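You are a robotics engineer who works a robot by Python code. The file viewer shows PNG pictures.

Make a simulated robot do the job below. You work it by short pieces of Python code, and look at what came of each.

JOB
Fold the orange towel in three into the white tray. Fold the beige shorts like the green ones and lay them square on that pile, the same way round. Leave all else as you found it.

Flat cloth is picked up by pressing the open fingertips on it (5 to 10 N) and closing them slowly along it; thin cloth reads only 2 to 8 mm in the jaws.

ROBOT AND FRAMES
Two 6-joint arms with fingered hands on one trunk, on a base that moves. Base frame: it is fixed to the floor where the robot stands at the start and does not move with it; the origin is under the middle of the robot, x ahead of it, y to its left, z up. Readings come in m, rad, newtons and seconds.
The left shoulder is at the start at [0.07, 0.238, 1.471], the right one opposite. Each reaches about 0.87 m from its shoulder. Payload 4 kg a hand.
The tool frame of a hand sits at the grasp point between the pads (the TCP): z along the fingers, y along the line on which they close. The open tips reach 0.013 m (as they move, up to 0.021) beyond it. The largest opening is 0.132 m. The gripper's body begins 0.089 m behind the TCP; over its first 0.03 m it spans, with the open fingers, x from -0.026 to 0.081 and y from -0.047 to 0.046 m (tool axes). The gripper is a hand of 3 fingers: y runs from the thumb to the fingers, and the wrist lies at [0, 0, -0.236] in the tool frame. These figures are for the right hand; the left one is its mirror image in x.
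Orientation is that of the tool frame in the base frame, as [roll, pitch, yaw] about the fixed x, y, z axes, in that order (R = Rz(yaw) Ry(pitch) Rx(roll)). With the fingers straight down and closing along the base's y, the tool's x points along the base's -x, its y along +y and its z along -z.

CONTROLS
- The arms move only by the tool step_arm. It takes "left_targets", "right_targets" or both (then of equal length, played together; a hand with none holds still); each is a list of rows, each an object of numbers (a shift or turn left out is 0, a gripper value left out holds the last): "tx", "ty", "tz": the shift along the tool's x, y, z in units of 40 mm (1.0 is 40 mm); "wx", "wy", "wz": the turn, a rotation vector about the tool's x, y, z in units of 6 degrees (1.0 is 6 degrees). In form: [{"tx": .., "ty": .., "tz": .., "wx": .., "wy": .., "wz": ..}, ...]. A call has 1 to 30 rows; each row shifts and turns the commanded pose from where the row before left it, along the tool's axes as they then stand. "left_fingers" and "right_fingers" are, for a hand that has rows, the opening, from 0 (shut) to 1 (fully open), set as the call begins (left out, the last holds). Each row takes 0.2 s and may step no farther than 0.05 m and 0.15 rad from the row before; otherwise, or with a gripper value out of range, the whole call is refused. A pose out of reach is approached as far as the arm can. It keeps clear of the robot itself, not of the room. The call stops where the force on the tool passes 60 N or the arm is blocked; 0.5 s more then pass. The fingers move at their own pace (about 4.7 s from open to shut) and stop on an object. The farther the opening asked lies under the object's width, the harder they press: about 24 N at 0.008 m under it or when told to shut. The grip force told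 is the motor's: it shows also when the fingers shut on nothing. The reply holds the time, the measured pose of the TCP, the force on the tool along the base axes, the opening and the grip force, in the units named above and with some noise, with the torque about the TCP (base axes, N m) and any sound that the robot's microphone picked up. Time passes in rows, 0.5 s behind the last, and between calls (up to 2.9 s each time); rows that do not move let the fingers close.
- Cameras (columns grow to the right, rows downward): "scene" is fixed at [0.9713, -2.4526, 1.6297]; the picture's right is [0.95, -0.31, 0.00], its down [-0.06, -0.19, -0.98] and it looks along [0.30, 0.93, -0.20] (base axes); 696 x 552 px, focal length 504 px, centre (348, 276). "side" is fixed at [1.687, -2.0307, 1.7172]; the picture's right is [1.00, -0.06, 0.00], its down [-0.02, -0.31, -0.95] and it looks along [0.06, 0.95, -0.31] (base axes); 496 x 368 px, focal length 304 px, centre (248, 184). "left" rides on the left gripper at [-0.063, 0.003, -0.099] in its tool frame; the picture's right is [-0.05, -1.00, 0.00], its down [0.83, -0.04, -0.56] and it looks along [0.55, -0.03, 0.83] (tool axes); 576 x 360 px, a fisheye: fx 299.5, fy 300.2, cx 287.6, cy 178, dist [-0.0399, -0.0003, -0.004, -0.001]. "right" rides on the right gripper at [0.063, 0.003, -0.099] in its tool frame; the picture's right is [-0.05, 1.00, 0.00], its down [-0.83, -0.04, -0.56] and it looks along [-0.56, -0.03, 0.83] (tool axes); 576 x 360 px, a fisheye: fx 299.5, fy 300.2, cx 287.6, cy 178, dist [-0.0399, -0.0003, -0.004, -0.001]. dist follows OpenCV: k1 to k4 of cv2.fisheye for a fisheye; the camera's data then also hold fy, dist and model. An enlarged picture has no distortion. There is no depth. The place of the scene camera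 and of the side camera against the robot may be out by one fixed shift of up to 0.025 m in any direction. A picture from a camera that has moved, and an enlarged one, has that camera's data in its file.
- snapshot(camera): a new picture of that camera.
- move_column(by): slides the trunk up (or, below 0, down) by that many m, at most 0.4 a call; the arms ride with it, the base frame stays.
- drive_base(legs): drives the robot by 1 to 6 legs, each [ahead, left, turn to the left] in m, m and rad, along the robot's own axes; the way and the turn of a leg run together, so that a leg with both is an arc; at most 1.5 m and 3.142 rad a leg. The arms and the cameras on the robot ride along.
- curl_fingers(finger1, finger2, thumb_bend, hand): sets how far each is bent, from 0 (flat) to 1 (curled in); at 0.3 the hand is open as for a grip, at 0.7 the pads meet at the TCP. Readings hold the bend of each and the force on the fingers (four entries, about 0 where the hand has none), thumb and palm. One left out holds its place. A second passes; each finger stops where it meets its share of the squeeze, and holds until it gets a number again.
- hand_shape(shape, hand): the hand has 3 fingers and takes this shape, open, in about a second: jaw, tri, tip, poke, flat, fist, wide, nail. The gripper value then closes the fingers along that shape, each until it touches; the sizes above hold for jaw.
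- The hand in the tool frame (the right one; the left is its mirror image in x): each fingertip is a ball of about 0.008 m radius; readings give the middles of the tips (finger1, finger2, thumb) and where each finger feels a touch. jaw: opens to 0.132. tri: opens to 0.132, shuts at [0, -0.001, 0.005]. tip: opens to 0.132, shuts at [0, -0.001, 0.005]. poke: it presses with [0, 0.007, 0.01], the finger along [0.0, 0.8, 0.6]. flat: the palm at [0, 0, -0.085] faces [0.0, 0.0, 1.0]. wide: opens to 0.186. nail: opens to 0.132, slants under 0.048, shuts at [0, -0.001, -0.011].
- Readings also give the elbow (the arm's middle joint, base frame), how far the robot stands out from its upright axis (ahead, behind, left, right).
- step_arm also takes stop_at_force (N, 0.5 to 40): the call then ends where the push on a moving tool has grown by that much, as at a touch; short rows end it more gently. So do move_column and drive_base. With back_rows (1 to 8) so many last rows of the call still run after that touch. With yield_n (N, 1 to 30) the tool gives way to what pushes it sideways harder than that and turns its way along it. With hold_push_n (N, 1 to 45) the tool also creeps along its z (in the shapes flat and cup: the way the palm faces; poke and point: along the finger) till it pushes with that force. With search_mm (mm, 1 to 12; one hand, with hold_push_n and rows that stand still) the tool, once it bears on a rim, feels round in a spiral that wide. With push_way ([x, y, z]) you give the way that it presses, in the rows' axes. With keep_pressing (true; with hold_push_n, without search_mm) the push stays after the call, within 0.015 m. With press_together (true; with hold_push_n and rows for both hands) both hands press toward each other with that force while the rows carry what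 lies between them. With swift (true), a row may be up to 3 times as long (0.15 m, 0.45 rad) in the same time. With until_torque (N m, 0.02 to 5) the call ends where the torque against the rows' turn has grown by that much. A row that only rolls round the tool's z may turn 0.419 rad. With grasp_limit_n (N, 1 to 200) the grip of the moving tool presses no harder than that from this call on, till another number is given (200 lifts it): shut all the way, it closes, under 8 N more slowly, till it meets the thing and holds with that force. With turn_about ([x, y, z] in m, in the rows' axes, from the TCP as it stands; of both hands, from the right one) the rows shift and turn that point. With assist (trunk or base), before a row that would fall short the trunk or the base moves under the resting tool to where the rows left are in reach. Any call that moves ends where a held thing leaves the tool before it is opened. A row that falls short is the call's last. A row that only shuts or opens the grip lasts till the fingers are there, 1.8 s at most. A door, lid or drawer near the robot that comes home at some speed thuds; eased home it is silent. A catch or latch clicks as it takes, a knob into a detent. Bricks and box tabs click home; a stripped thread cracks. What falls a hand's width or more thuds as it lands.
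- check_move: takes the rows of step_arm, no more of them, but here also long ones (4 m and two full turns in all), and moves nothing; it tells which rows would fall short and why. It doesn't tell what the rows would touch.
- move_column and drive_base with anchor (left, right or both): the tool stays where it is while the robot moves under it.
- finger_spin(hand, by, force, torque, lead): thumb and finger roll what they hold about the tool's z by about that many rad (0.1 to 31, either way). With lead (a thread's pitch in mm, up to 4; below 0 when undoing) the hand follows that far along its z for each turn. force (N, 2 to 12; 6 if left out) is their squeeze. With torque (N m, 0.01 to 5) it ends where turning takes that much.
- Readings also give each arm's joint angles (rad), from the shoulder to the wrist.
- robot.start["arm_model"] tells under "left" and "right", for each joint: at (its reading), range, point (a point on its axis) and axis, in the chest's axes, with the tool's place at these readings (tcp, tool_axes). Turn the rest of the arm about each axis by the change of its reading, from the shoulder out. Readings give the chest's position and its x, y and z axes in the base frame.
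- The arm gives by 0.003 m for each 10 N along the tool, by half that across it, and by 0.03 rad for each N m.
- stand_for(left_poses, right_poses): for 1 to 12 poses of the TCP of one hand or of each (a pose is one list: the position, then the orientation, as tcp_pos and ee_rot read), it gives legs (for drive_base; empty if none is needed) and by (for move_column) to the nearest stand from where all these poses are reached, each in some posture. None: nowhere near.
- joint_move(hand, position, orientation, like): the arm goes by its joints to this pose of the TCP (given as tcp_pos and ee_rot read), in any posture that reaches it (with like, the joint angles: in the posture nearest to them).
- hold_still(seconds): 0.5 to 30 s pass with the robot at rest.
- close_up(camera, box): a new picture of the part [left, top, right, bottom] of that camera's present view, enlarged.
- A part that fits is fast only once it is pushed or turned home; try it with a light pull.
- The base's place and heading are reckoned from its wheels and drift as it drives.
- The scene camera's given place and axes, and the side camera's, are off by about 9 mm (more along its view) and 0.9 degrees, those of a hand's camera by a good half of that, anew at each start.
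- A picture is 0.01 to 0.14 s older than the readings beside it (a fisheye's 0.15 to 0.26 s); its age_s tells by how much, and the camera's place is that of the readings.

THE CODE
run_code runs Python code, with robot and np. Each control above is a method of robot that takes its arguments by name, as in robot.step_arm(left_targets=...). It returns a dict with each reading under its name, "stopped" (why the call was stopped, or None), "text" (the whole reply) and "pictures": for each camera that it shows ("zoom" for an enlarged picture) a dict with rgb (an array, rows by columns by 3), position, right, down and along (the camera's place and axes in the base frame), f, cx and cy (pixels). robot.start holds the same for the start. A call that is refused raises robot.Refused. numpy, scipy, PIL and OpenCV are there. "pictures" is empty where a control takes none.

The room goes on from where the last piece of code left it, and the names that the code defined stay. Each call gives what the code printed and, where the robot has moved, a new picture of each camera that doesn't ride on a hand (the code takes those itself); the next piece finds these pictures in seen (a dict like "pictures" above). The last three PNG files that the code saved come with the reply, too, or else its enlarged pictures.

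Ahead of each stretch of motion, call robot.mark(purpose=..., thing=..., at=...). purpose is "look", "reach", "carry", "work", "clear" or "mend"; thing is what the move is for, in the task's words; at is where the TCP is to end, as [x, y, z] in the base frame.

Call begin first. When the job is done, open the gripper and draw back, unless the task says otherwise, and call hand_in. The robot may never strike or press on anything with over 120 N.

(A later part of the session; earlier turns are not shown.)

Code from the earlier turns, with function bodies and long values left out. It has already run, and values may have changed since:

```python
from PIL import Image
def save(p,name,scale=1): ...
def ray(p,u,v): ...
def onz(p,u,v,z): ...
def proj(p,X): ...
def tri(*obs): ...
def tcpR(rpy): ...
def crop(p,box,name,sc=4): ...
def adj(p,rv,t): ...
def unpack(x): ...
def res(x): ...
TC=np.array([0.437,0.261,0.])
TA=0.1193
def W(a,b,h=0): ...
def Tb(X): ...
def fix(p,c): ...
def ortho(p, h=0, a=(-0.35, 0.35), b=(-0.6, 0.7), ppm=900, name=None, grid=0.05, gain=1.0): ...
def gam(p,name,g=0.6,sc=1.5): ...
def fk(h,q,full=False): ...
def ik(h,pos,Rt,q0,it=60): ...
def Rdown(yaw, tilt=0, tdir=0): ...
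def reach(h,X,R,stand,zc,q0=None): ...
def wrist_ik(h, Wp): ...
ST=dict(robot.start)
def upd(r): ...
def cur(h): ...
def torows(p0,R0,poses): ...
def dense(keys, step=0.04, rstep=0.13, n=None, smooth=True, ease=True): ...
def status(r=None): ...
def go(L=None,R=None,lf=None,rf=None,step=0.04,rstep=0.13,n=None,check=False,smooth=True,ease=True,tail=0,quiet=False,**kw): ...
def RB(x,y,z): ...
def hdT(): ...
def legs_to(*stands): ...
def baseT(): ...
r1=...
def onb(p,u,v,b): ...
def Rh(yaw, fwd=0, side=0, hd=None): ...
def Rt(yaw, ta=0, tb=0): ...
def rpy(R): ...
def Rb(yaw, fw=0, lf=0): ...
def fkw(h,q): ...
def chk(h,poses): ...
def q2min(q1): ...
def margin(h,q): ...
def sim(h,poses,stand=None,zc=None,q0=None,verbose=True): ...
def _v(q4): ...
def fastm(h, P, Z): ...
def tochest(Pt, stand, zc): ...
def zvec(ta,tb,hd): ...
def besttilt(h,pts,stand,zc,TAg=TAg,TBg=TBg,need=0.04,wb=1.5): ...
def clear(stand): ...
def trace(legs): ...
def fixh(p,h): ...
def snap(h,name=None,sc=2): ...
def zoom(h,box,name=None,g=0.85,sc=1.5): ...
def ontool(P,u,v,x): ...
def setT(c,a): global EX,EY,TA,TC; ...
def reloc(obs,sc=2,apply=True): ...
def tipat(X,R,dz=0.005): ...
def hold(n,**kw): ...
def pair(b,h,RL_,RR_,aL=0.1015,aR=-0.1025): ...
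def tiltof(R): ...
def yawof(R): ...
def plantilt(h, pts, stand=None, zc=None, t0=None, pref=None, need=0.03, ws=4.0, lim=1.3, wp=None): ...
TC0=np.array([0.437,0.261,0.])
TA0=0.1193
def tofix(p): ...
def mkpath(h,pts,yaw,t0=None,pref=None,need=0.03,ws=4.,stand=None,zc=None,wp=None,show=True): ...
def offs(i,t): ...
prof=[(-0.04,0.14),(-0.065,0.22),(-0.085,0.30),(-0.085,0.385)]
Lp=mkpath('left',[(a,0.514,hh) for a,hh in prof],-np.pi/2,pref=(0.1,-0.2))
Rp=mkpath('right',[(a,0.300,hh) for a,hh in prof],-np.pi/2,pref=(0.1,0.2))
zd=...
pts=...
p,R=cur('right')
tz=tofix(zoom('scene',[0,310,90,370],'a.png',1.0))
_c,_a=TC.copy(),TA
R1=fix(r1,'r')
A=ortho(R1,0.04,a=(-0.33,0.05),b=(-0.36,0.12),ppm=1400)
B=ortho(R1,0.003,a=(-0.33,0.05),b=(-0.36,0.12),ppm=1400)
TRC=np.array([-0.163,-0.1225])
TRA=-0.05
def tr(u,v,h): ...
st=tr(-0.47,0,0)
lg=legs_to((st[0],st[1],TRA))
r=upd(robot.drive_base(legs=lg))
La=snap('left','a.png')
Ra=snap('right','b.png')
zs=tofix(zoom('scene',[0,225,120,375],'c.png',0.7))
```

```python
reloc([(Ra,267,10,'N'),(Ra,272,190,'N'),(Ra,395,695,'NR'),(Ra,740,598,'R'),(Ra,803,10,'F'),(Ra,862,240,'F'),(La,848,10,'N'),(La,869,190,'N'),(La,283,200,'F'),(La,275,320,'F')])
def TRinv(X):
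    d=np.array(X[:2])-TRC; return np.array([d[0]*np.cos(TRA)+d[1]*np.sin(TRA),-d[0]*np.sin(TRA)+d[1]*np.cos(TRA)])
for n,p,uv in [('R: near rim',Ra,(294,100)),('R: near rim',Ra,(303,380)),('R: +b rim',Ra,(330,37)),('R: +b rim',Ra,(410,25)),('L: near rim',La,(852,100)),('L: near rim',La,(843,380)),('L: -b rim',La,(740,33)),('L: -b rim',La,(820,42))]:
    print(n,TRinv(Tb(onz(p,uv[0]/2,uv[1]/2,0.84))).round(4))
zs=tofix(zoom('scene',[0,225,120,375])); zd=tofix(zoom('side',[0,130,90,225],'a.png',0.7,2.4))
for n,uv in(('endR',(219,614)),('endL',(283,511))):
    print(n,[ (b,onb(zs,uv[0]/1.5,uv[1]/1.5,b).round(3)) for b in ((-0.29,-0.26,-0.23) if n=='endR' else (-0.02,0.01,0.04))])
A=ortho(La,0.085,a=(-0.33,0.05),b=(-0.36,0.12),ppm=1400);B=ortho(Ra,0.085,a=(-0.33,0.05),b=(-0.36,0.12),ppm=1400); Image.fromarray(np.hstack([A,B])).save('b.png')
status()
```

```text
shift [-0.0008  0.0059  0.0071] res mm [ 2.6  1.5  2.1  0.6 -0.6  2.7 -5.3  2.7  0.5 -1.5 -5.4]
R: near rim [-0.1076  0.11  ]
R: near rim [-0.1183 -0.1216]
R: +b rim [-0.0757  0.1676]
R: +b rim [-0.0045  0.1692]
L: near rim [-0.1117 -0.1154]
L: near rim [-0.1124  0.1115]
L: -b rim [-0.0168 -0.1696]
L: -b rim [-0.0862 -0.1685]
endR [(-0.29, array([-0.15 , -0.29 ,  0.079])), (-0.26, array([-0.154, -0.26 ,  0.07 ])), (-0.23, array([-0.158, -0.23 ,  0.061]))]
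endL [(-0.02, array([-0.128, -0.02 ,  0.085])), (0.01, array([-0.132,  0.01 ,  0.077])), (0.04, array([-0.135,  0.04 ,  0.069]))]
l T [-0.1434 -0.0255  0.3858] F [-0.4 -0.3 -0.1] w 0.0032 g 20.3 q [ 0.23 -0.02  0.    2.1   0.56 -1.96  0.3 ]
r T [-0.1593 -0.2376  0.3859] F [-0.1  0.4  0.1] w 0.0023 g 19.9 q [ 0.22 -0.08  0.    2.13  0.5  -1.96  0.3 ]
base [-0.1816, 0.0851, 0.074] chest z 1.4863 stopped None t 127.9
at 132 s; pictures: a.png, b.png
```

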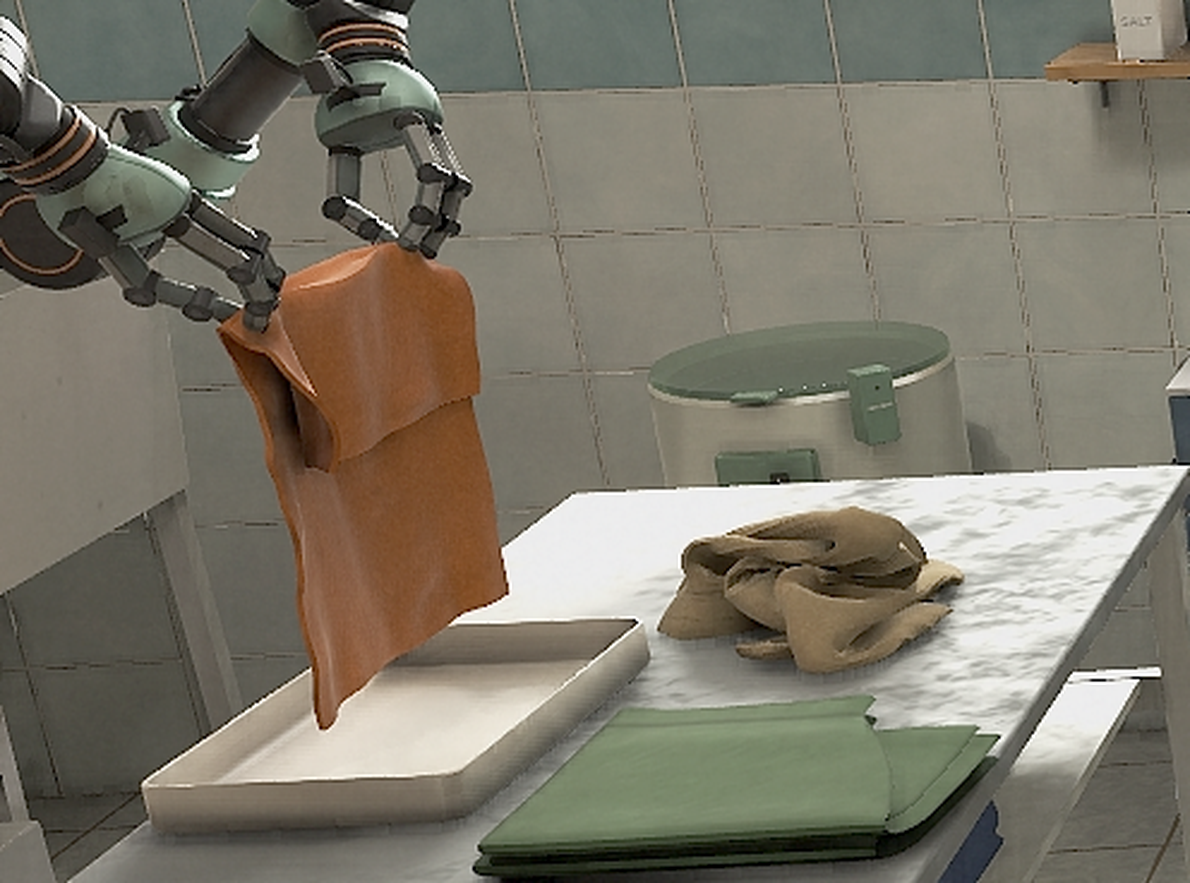

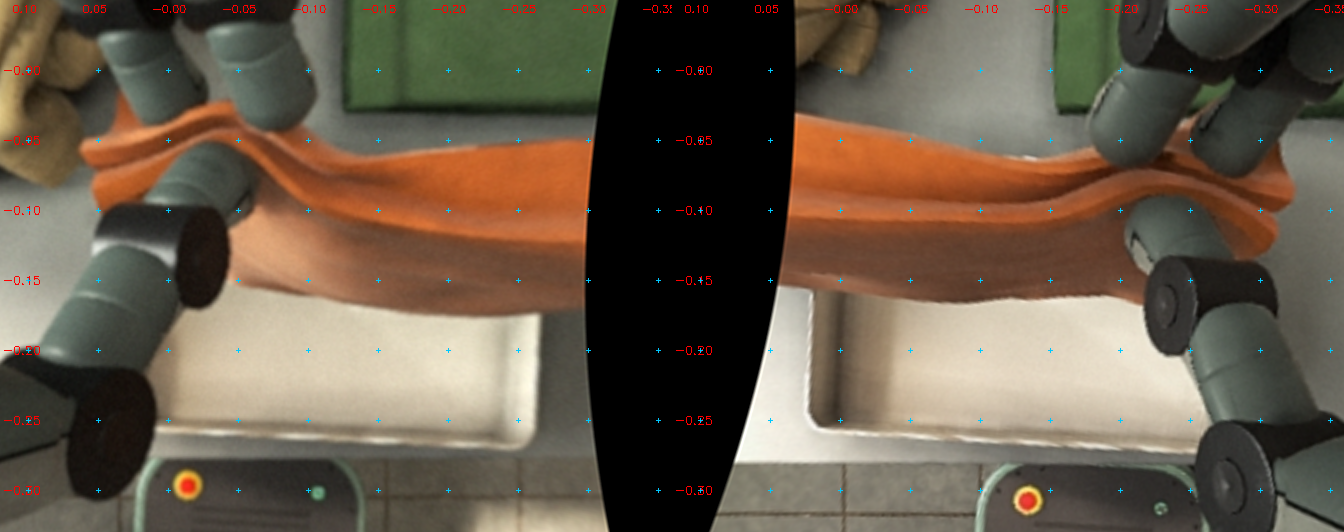

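```python
YW=-np.pi/2+TRA; HW=0.108
def traypath(prof,pref,dv=-0.002):
    Lp=mkpath('left',[tr(u,HW+dv,hh) for u,hh in prof],YW,pref=[(p,-0.25) for p in pref]); Rp=mkpath('right',[tr(u,-HW+dv,hh) for u,hh in prof],YW,pref=[(p,0.25) for p in pref]); return Lp,Rp
Lp,Rp=traypath([(0.045,0.365),(0.064,0.332)],[0.1,0.1])
r=go(Lp,Rp,check=True)
if 'fall short' not in r['text']:
    robot.mark(purpose='work',thing='orange towel',at=[float(v) for v in W(*tr(0.05,HW,0.035))])
    go(Lp,Rp,step=0.012,rstep=0.04)
    La=snap('left','a.png')
    zs=tofix(zoom('scene',[0,255,100,365],'b.png',0.8)); zd=tofix(zoom('side',[0,150,80,225],'c.png',0.7,2.4))
```

```text
left [(0.2, -0.5), (0.2, -0.45)] [0.04, 0.08]
right [(0.25, 0.5), (0.2, 0.5)] [0.04, 0.06]
3 rows: every row is in reach
left fingertips at the last pose, as now bent (base frame): [[0.357, 0.233, 1.134], [0.356, 0.256, 1.125], [0.338, 0.243, 1.127]]
right fingertips at the last pose, as now bent (base frame): [[0.372, 0.044, 1.134], [0.376, 0.023, 1.124], [0.353, 0.032, 1.127]]
left err [-0.3  0.2 -0.4] rot 0.005
right err [0.  0.9 0.1] rot 0.004
l T [-0.094  -0.0196  0.3316] F [ 0.1 -1.   0.1] w 0.0029 g 20.2 q [ 0.33 -0.07  0.    1.82  0.39 -1.88  0.19]
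r T [-0.1044 -0.2347  0.3321] F [-0.2  1.2  0.2] w 0.0023 g 20.1 q [ 0.36 -0.09  0.    1.75  0.45 -1.89  0.2 ]
base [-0.1816, 0.085, 0.076] chest z 1.4863 stopped None t 134.2
at 135 s; pictures: scene, side, a.png, b.png, c.png
```

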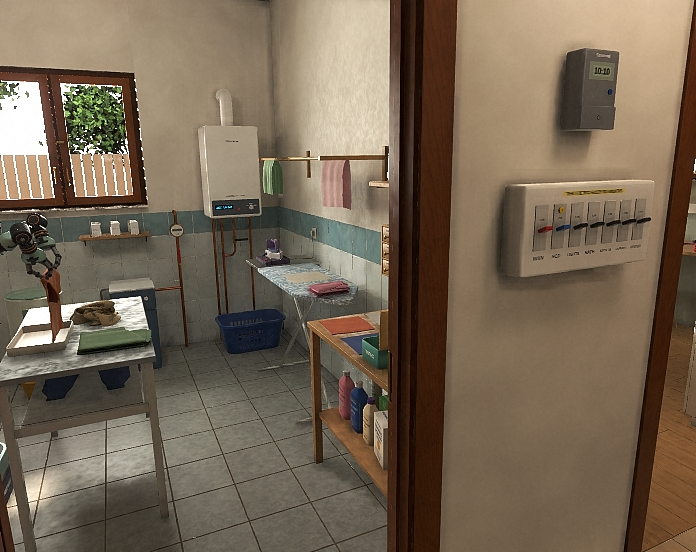

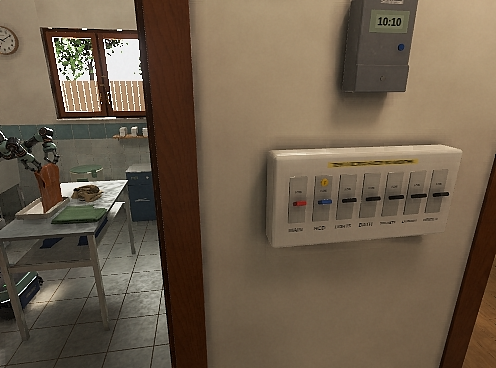

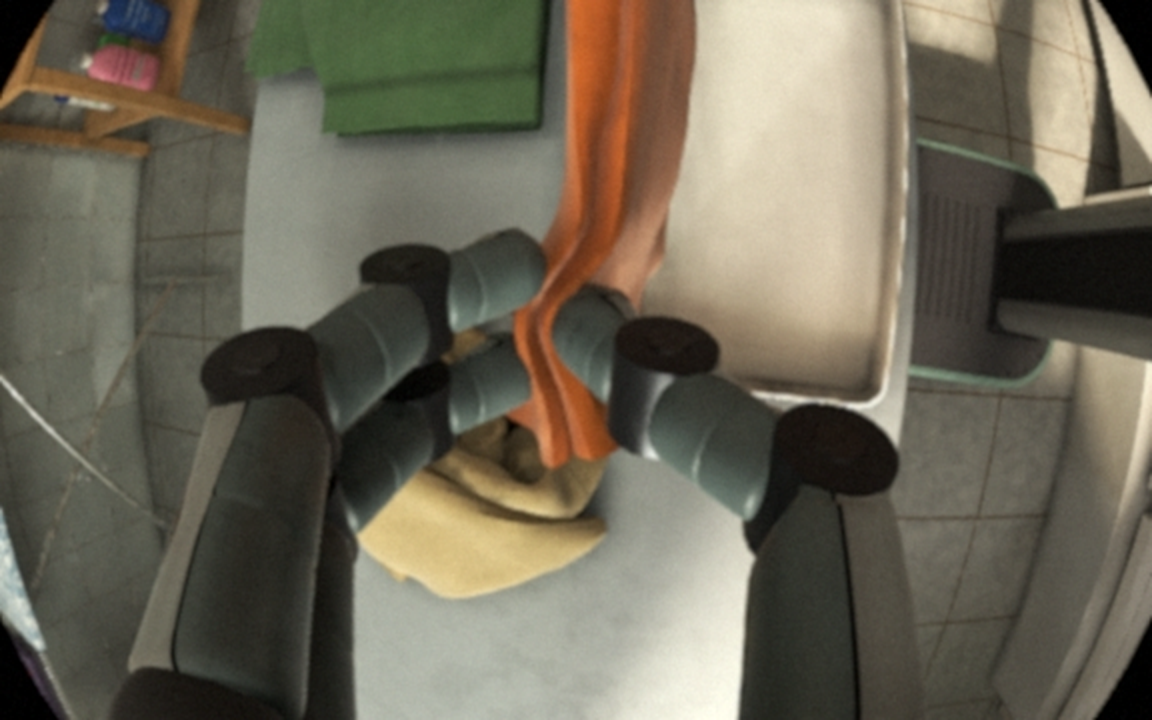

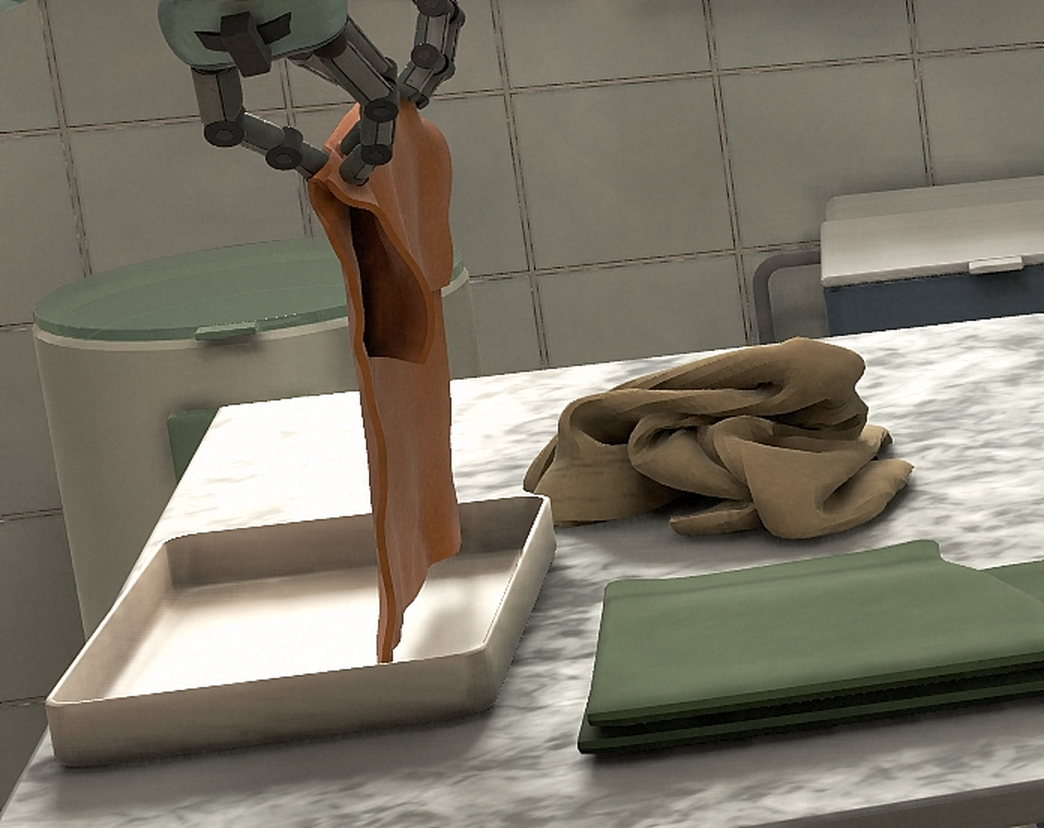

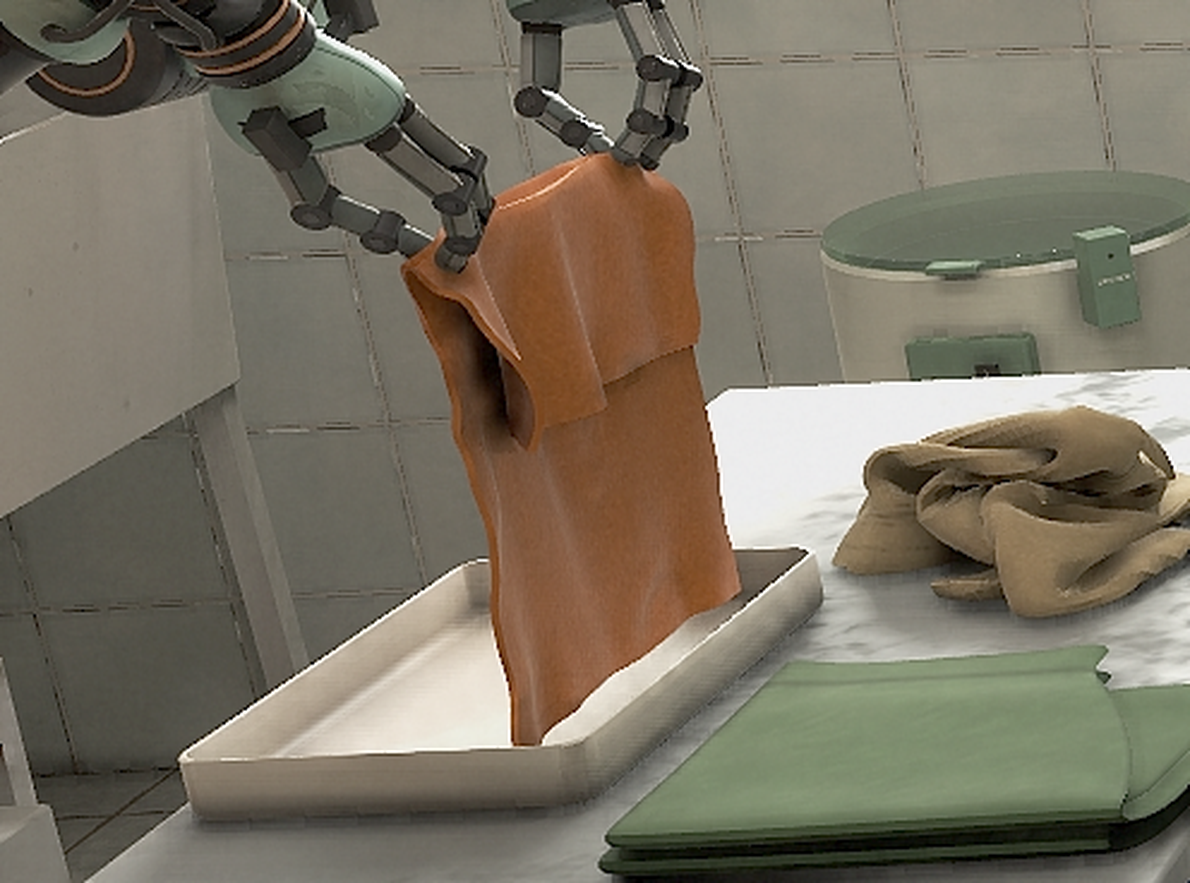

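```python
prof=[(0.084,0.324),(0.08,0.312),(0.055,0.292),(0.0,0.245),(-0.05,0.198),(-0.085,0.163),(-0.095,0.148)]
Lp,Rp=traypath(prof,[0.15,0.15,0.15,0.1,0.05,0,-0.05])
r=go(Lp,Rp,check=True)
if 'fall short' not in r['text']:
    go(Lp,Rp,step=0.012,rstep=0.04)
    La=snap('left','a.png')
    zs=tofix(zoom('scene',[0,275,90,365],'b.png',0.8)); zd=tofix(zoom('side',[0,160,80,225],'c.png',0.7,2.4))
```

```text
left [(0.15, -0.4), (0.15, -0.4), (0.15, -0.4), (0.1, -0.4), (0.05, -0.4), (0.0, -0.4), (0.0, -0.4)] [0.07, 0.06, 0.05, 0.04, 0.04, 0.05, 0.05]
right [(0.15, 0.45), (0.15, 0.45), (0.15, 0.45), (0.1, 0.5), (0.05, 0.5), (0.0, 0.5), (0.0, 0.5)] [0.07, 0.06, 0.03, 0.06, 0.06, 0.06, 0.06]
8 rows: every row is in reach
left fingertips at the last pose, as now bent (base frame): [[0.198, 0.219, 0.947], [0.196, 0.242, 0.94], [0.179, 0.229, 0.945]]
right fingertips at the last pose, as now bent (base frame): [[0.213, 0.029, 0.948], [0.215, 0.008, 0.937], [0.194, 0.016, 0.945]]
left err [-0.4  0.3  0.3] rot 0.005
right err [-0.8 -0.3 -0.4] rot 0.008
l T [-0.2529 -0.0116  0.1483] F [-0.1 -1.8  0.1] w 0.0026 g 20.0 q [-0.15 -0.11  0.    1.81  0.29 -1.64  0.02]
r T [-0.2642 -0.2278  0.1476] F [-0.1  1.7  0.3] w 0.0023 g 20.6 q [-0.1  -0.09  0.    1.74  0.4  -1.66  0.01]
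base [-0.1816, 0.0851, 0.076] chest z 1.4863 stopped None t 140.2
at 140 s; pictures: scene, side, a.png, b.png, c.png
```

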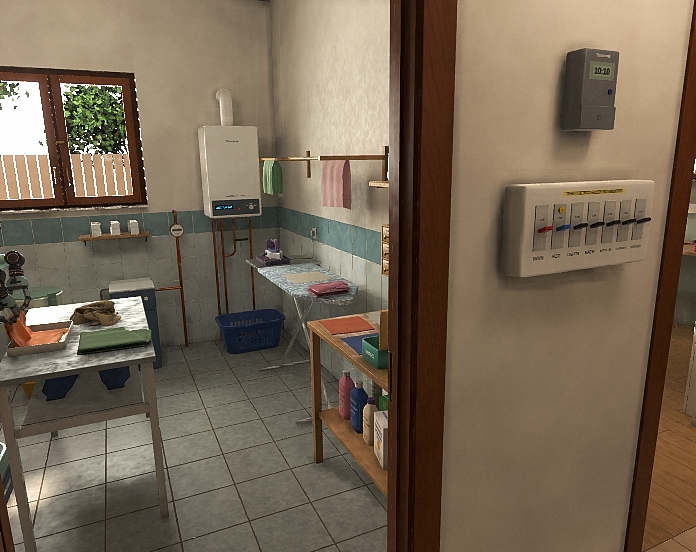

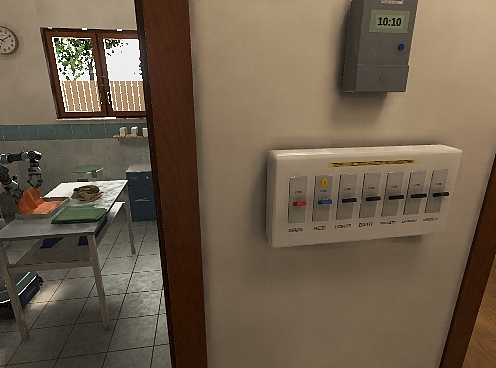

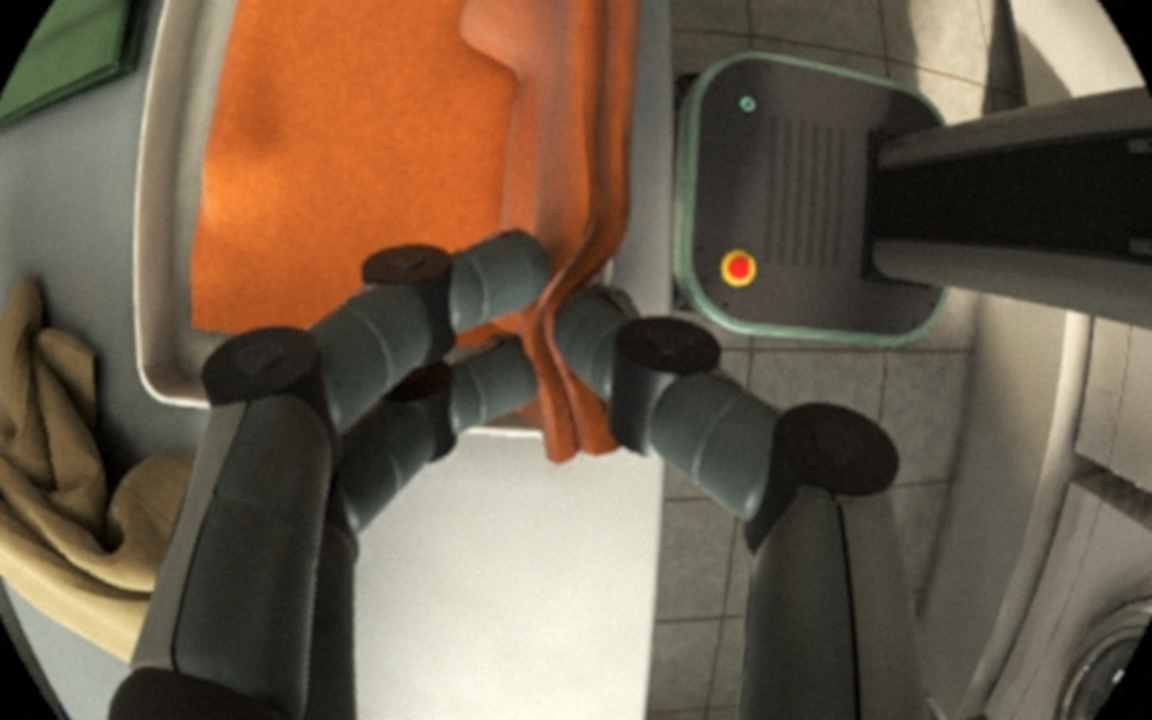

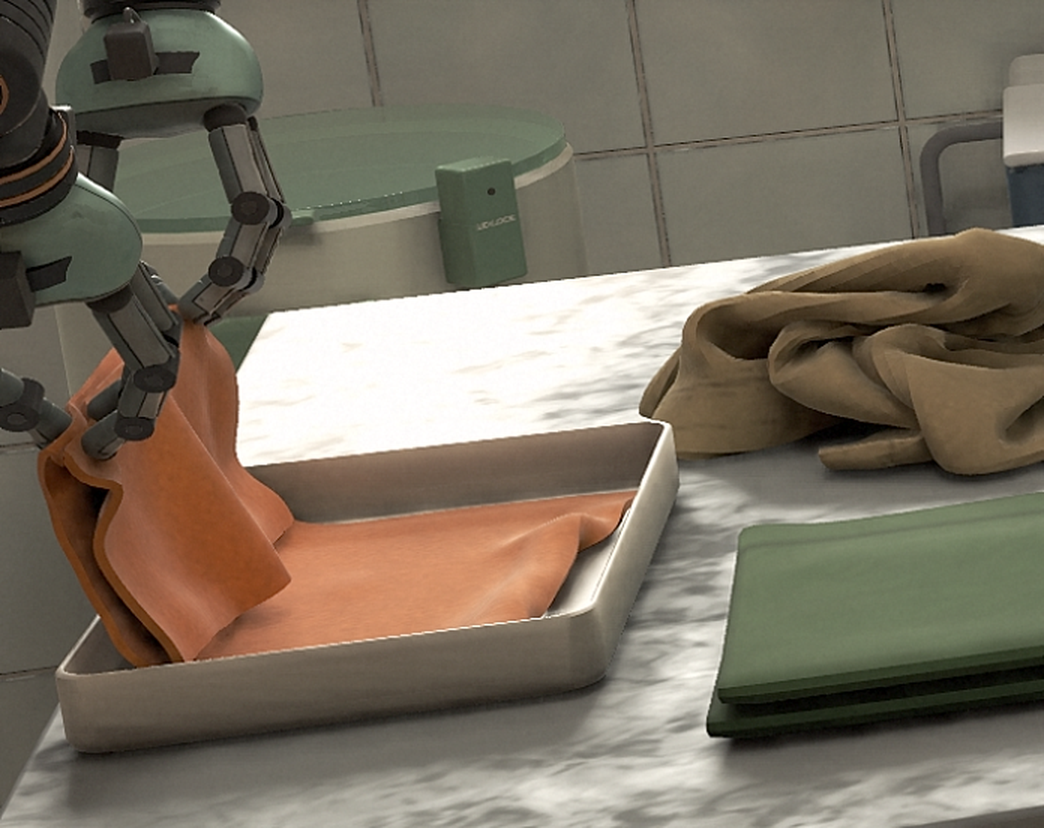

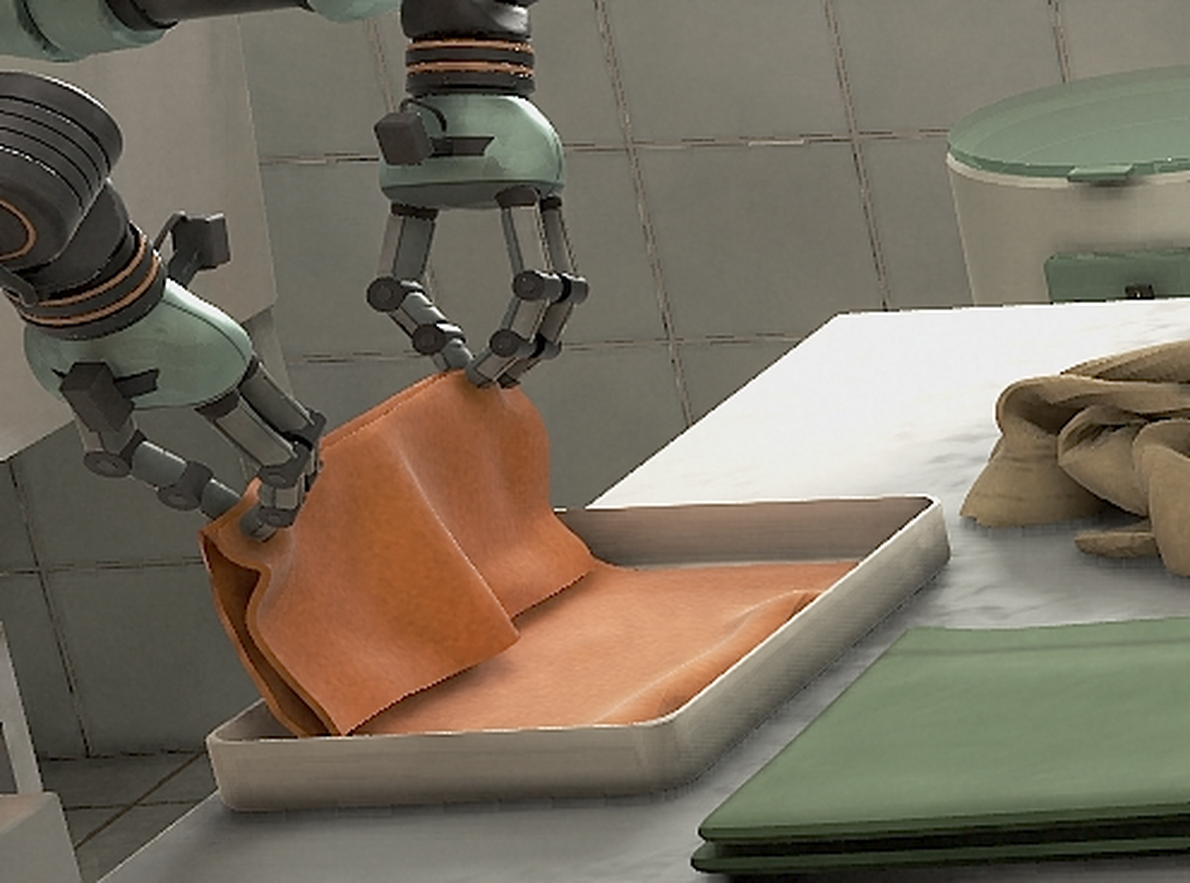

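```python
Ra=snap('right')
A=ortho(La,0.008,a=(-0.31,-0.02),b=(-0.32,0.07),ppm=1600);B=ortho(Ra,0.008,a=(-0.31,-0.02),b=(-0.32,0.07),ppm=1600); Image.fromarray(np.hstack([A,B])).save('a.png')
z1_=zoom('right',[330,0,520,190],'b.png',1.0); z2_=zoom('scene',[25,322,78,352],'c.png',1.0)
```

```text
at 140 s; pictures: a.png, b.png, c.png
```

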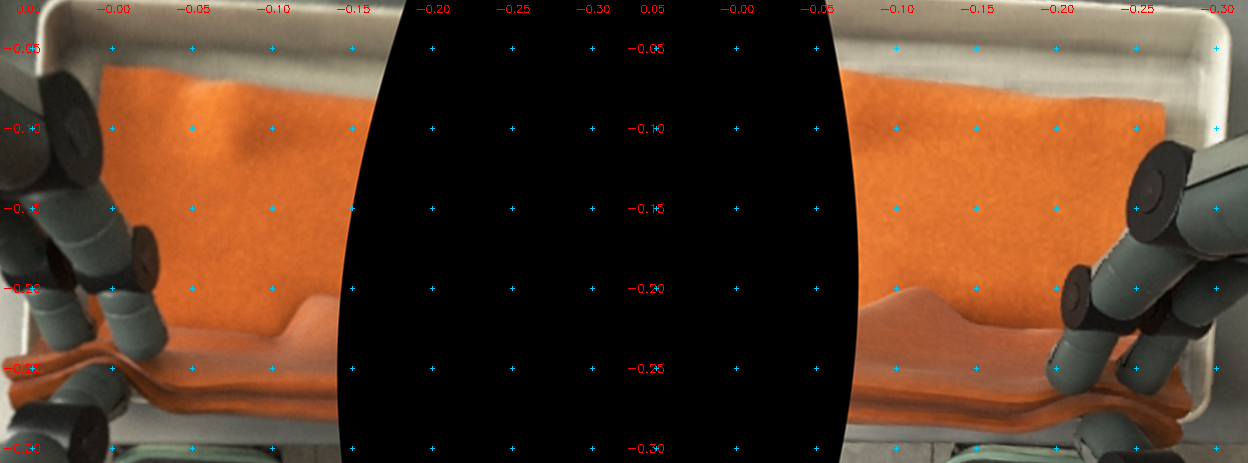

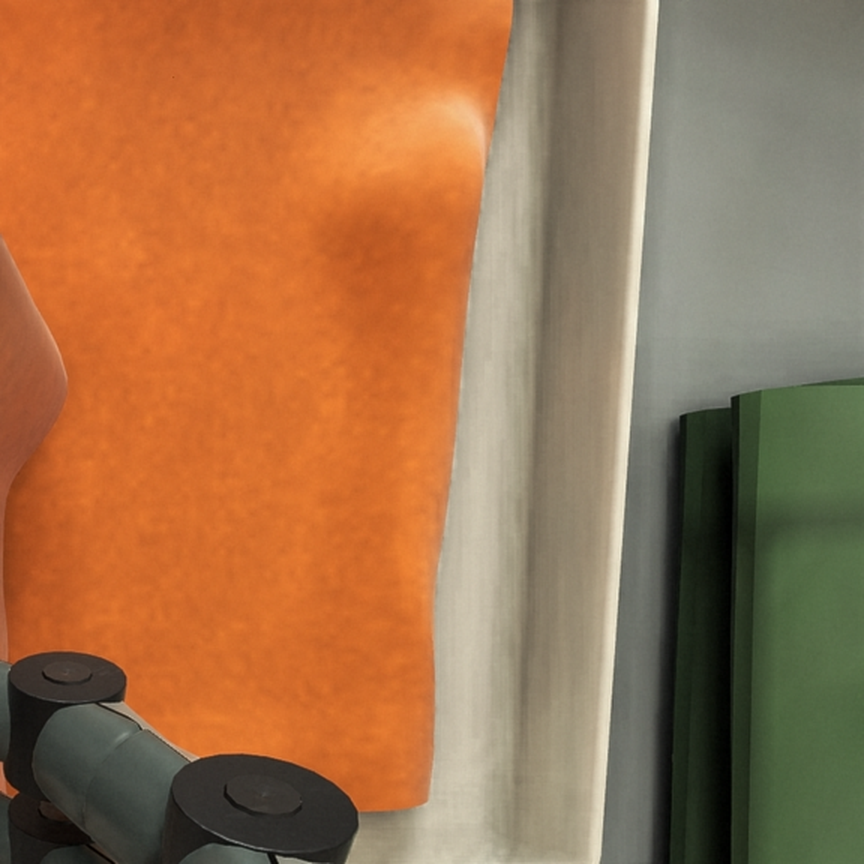

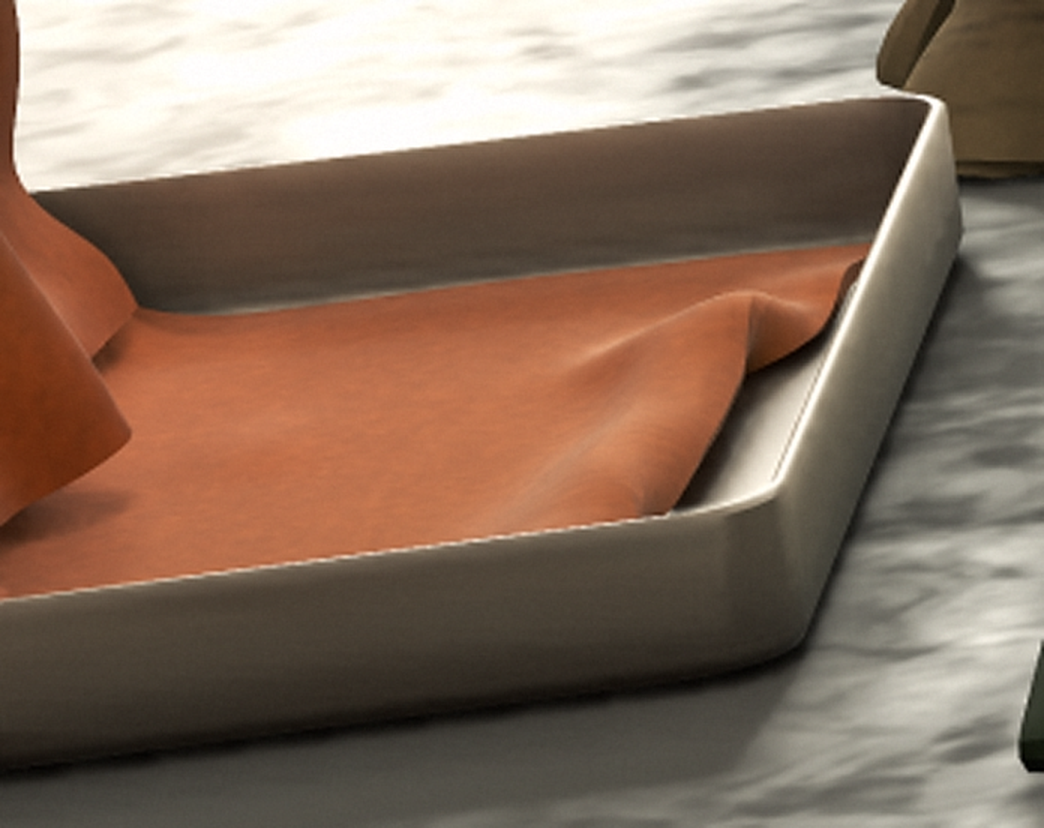

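```python
prof=[(-0.125,0.150),(-0.160,0.148)]
Lp,Rp=traypath(prof,[0,0],dv=0.0)
r=go(Lp,Rp,check=True)
if 'fall short' not in r['text']:
    robot.mark(purpose='work',thing='orange towel',at=[float(v) for v in Lp[-1][0]])
    go(Lp,Rp,step=0.012,rstep=0.04)
    La=snap('left');Ra=snap('right')
    A=ortho(La,0.008,a=(-0.31,-0.02),b=(-0.32,0.07),ppm=1600);B=ortho(Ra,0.008,a=(-0.31,-0.02),b=(-0.32,0.07),ppm=1600); Image.fromarray(np.hstack([A,B])).save('a.png')
    zs=tofix(zoom('scene',[0,295,80,362],'b.png',0.9)); zd=tofix(zoom('side',[0,160,80,225],'c.png',0.7,2.4))
```

```text
left [(0.0, -0.4), (-0.05, -0.4)] [0.04, 0.03]
right [(0.0, 0.5), (0.0, 0.5)] [0.05, 0.04]
3 rows: every row is in reach
left fingertips at the last pose, as now bent (base frame): [[0.133, 0.215, 0.947], [0.131, 0.238, 0.939], [0.115, 0.226, 0.945]]
right fingertips at the last pose, as now bent (base frame): [[0.149, 0.025, 0.949], [0.15, 0.004, 0.939], [0.13, 0.013, 0.944]]
left err [-0.   0.9 -0.2] rot 0.005
right err [-0.1  0.2  0.8] rot 0.005
l T [-0.3173 -0.0057  0.1478] F [ 0.4 -1.7 -0.3] w 0.0026 g 19.1 q [-0.31 -0.12  0.    1.95  0.29 -1.68 -0.  ]
r T [-0.3283 -0.2221  0.1488] F [0.  1.8 0.2] w 0.0023 g 20.0 q [-0.3  -0.11  0.    1.91  0.4  -1.65 -0.02]
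base [-0.1816, 0.0851, 0.076] chest z 1.4863 stopped None t 142.3
at 142 s; pictures: scene, side, a.png, b.png, c.png
```

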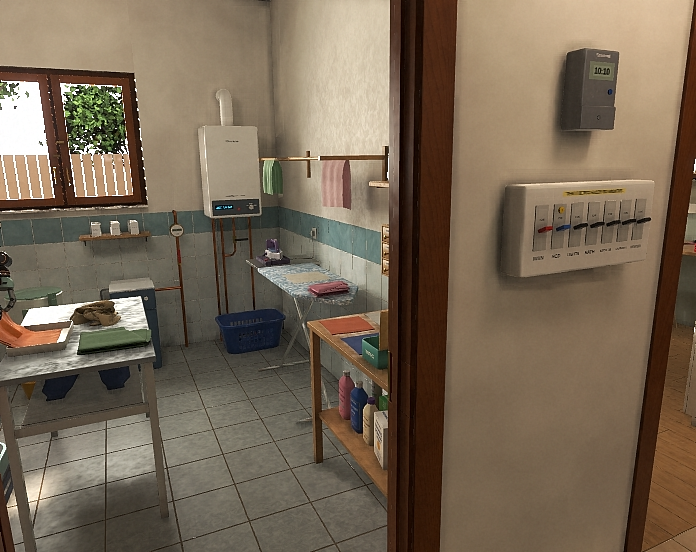

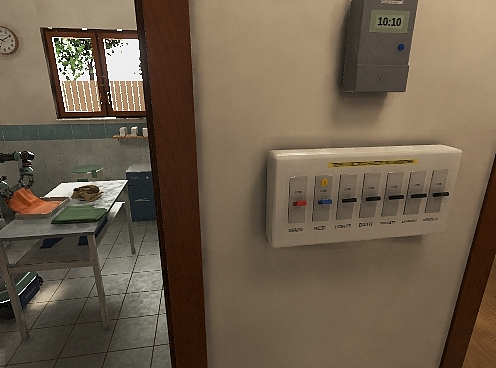

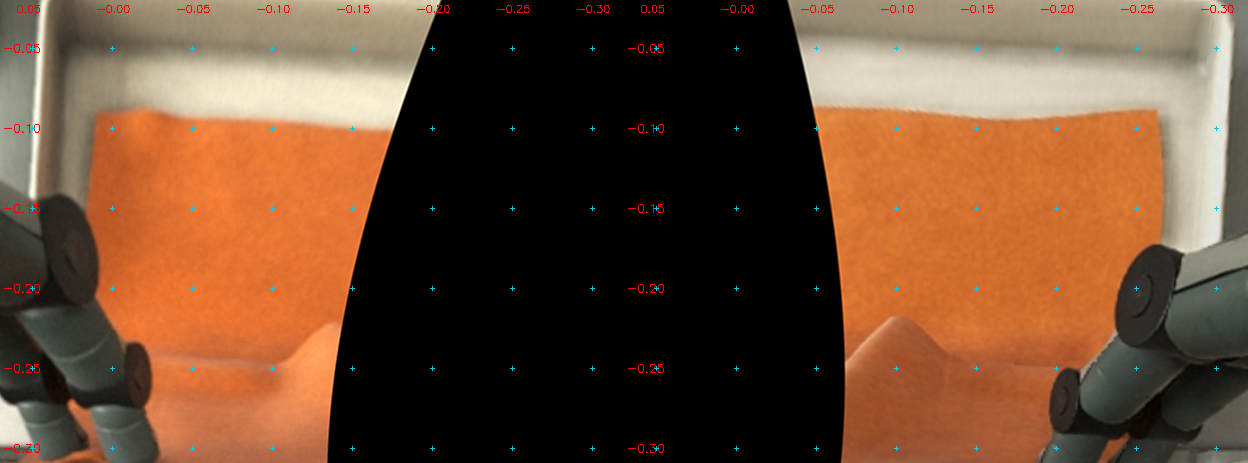

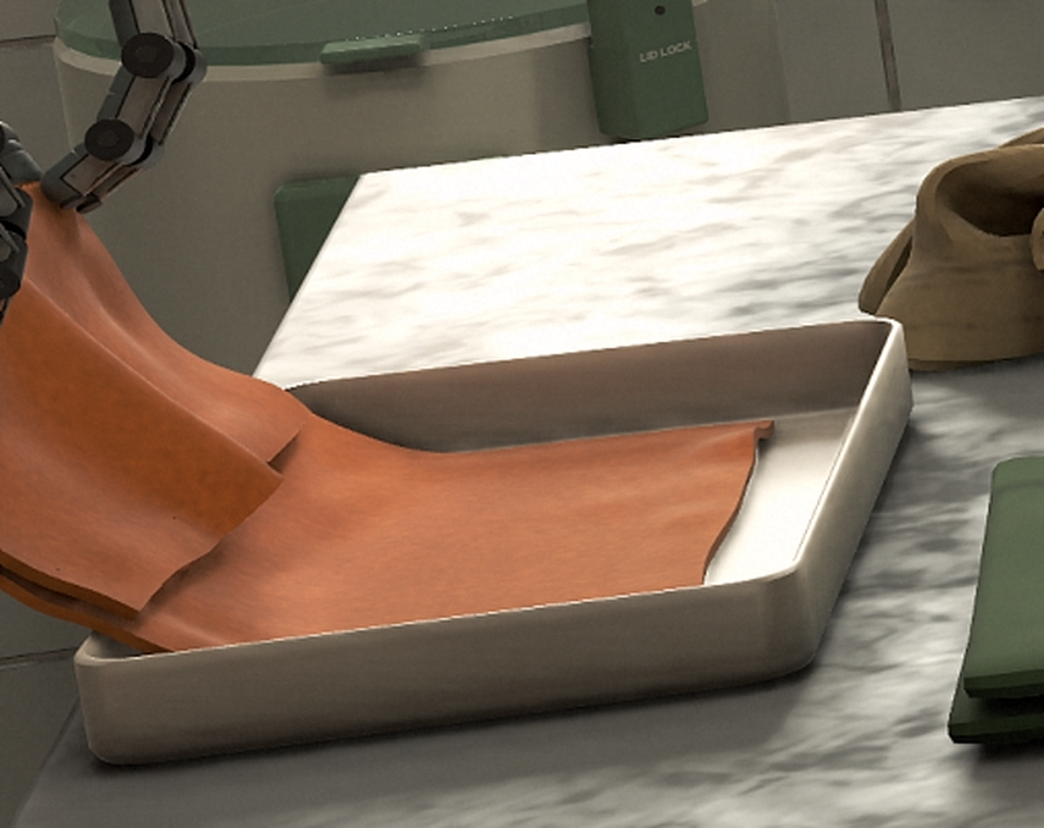

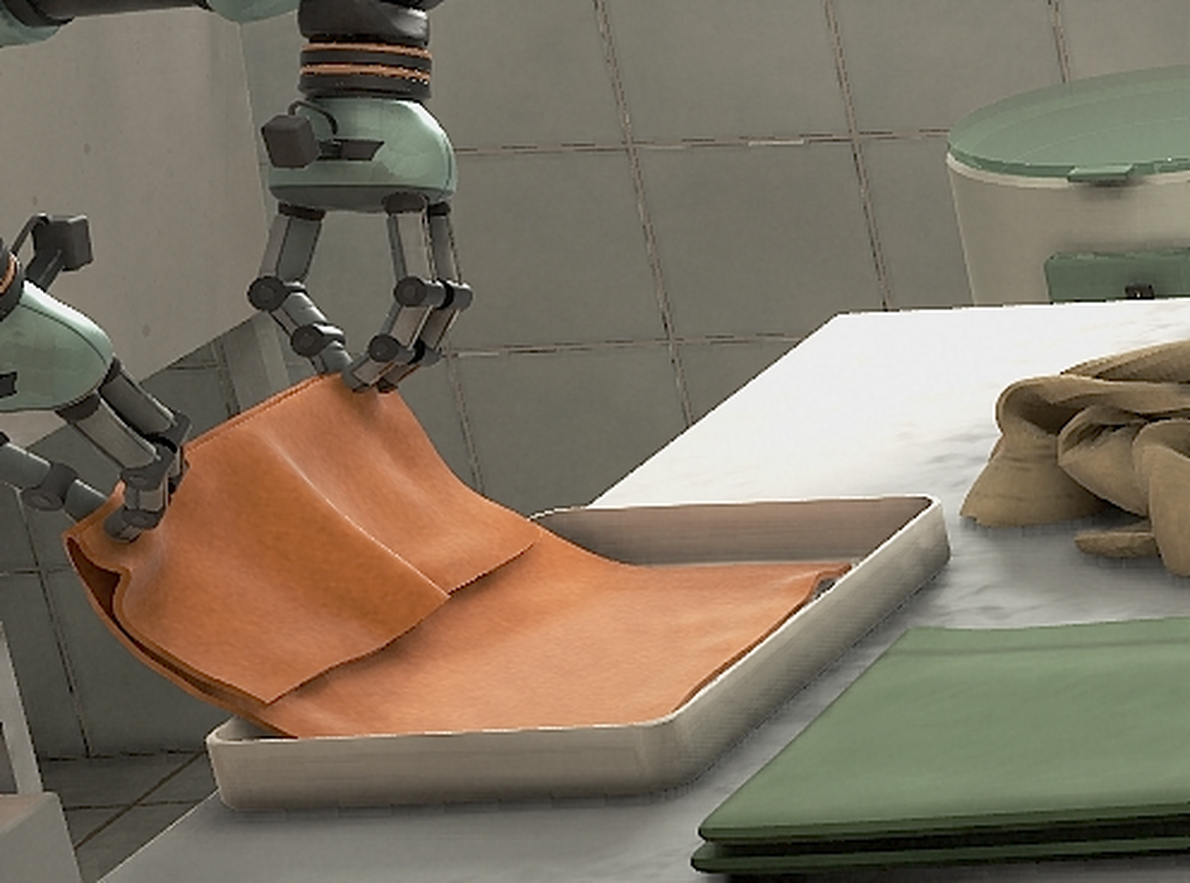

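```python
prof=[(-0.125,0.158),(-0.095,0.162),(-0.075,0.147),(-0.05,0.122),(-0.005,0.082),(0.025,0.056),(0.043,0.041)]
Lp,Rp=traypath(prof,[0,-0.05,-0.1,-0.15,-0.2,-0.2,-0.2],dv=0.001)
r=go(Lp,Rp,check=True)
if 'fall short' not in r['text']:
    robot.mark(purpose='work',thing='orange towel',at=[float(v) for v in Lp[-1][0]])
    go(Lp,Rp,step=0.012,rstep=0.04)
    La=snap('left');Ra=snap('right')
    A=ortho(La,0.018,a=(-0.31,-0.02),b=(-0.32,0.07),ppm=1600);B=ortho(Ra,0.018,a=(-0.31,-0.02),b=(-0.32,0.07),ppm=1600); Image.fromarray(np.hstack([A,B])).save('a.png')
    zs=tofix(zoom('scene',[0,295,80,362],'b.png',0.9)); zd=tofix(zoom('side',[0,160,80,225],'c.png',0.7,2.4))
```

```text
left [(-0.05, -0.4), (-0.05, -0.4), (-0.1, -0.35), (-0.1, -0.35), (-0.1, -0.3), (-0.1, -0.3), (-0.05, -0.3)] [0.05, 0.06, 0.04, 0.06, 0.05, 0.07, 0.05]
right [(0.0, 0.5), (-0.05, 0.5), (-0.1, 0.5), (-0.1, 0.45), (-0.1, 0.4), (-0.05, 0.35), (0.0, 0.35)] [0.04, 0.05, 0.06, 0.04, 0.04, 0.05, 0.03]
8 rows: every row is in reach
left fingertips at the last pose, as now bent (base frame): [[0.334, 0.233, 0.838], [0.333, 0.256, 0.833], [0.316, 0.243, 0.837]]
right fingertips at the last pose, as now bent (base frame): [[0.351, 0.043, 0.839], [0.353, 0.02, 0.832], [0.332, 0.03, 0.835]]
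left err [ 0.3 -0.4 -1. ] rot 0.003
right err [ 0.1 -0.6 -1.3] rot 0.007
l T [-0.1144 -0.0163  0.04  ] F [-0.2 -1.6  0.1] w 0.0026 g 20.1 q [ 0.47 -0.08  0.    0.71  0.25 -1.21 -0.05]
r T [-0.1254 -0.2321  0.0397] F [-0.6  1.6  0.6] w 0.0026 g 20.0 q [ 0.49 -0.1   0.    0.66  0.28 -1.17 -0.07]
base [-0.1816, 0.085, 0.074] chest z 1.4863 stopped None t 147.3
at 147 s; pictures: scene, side, a.png, b.png, c.png
```

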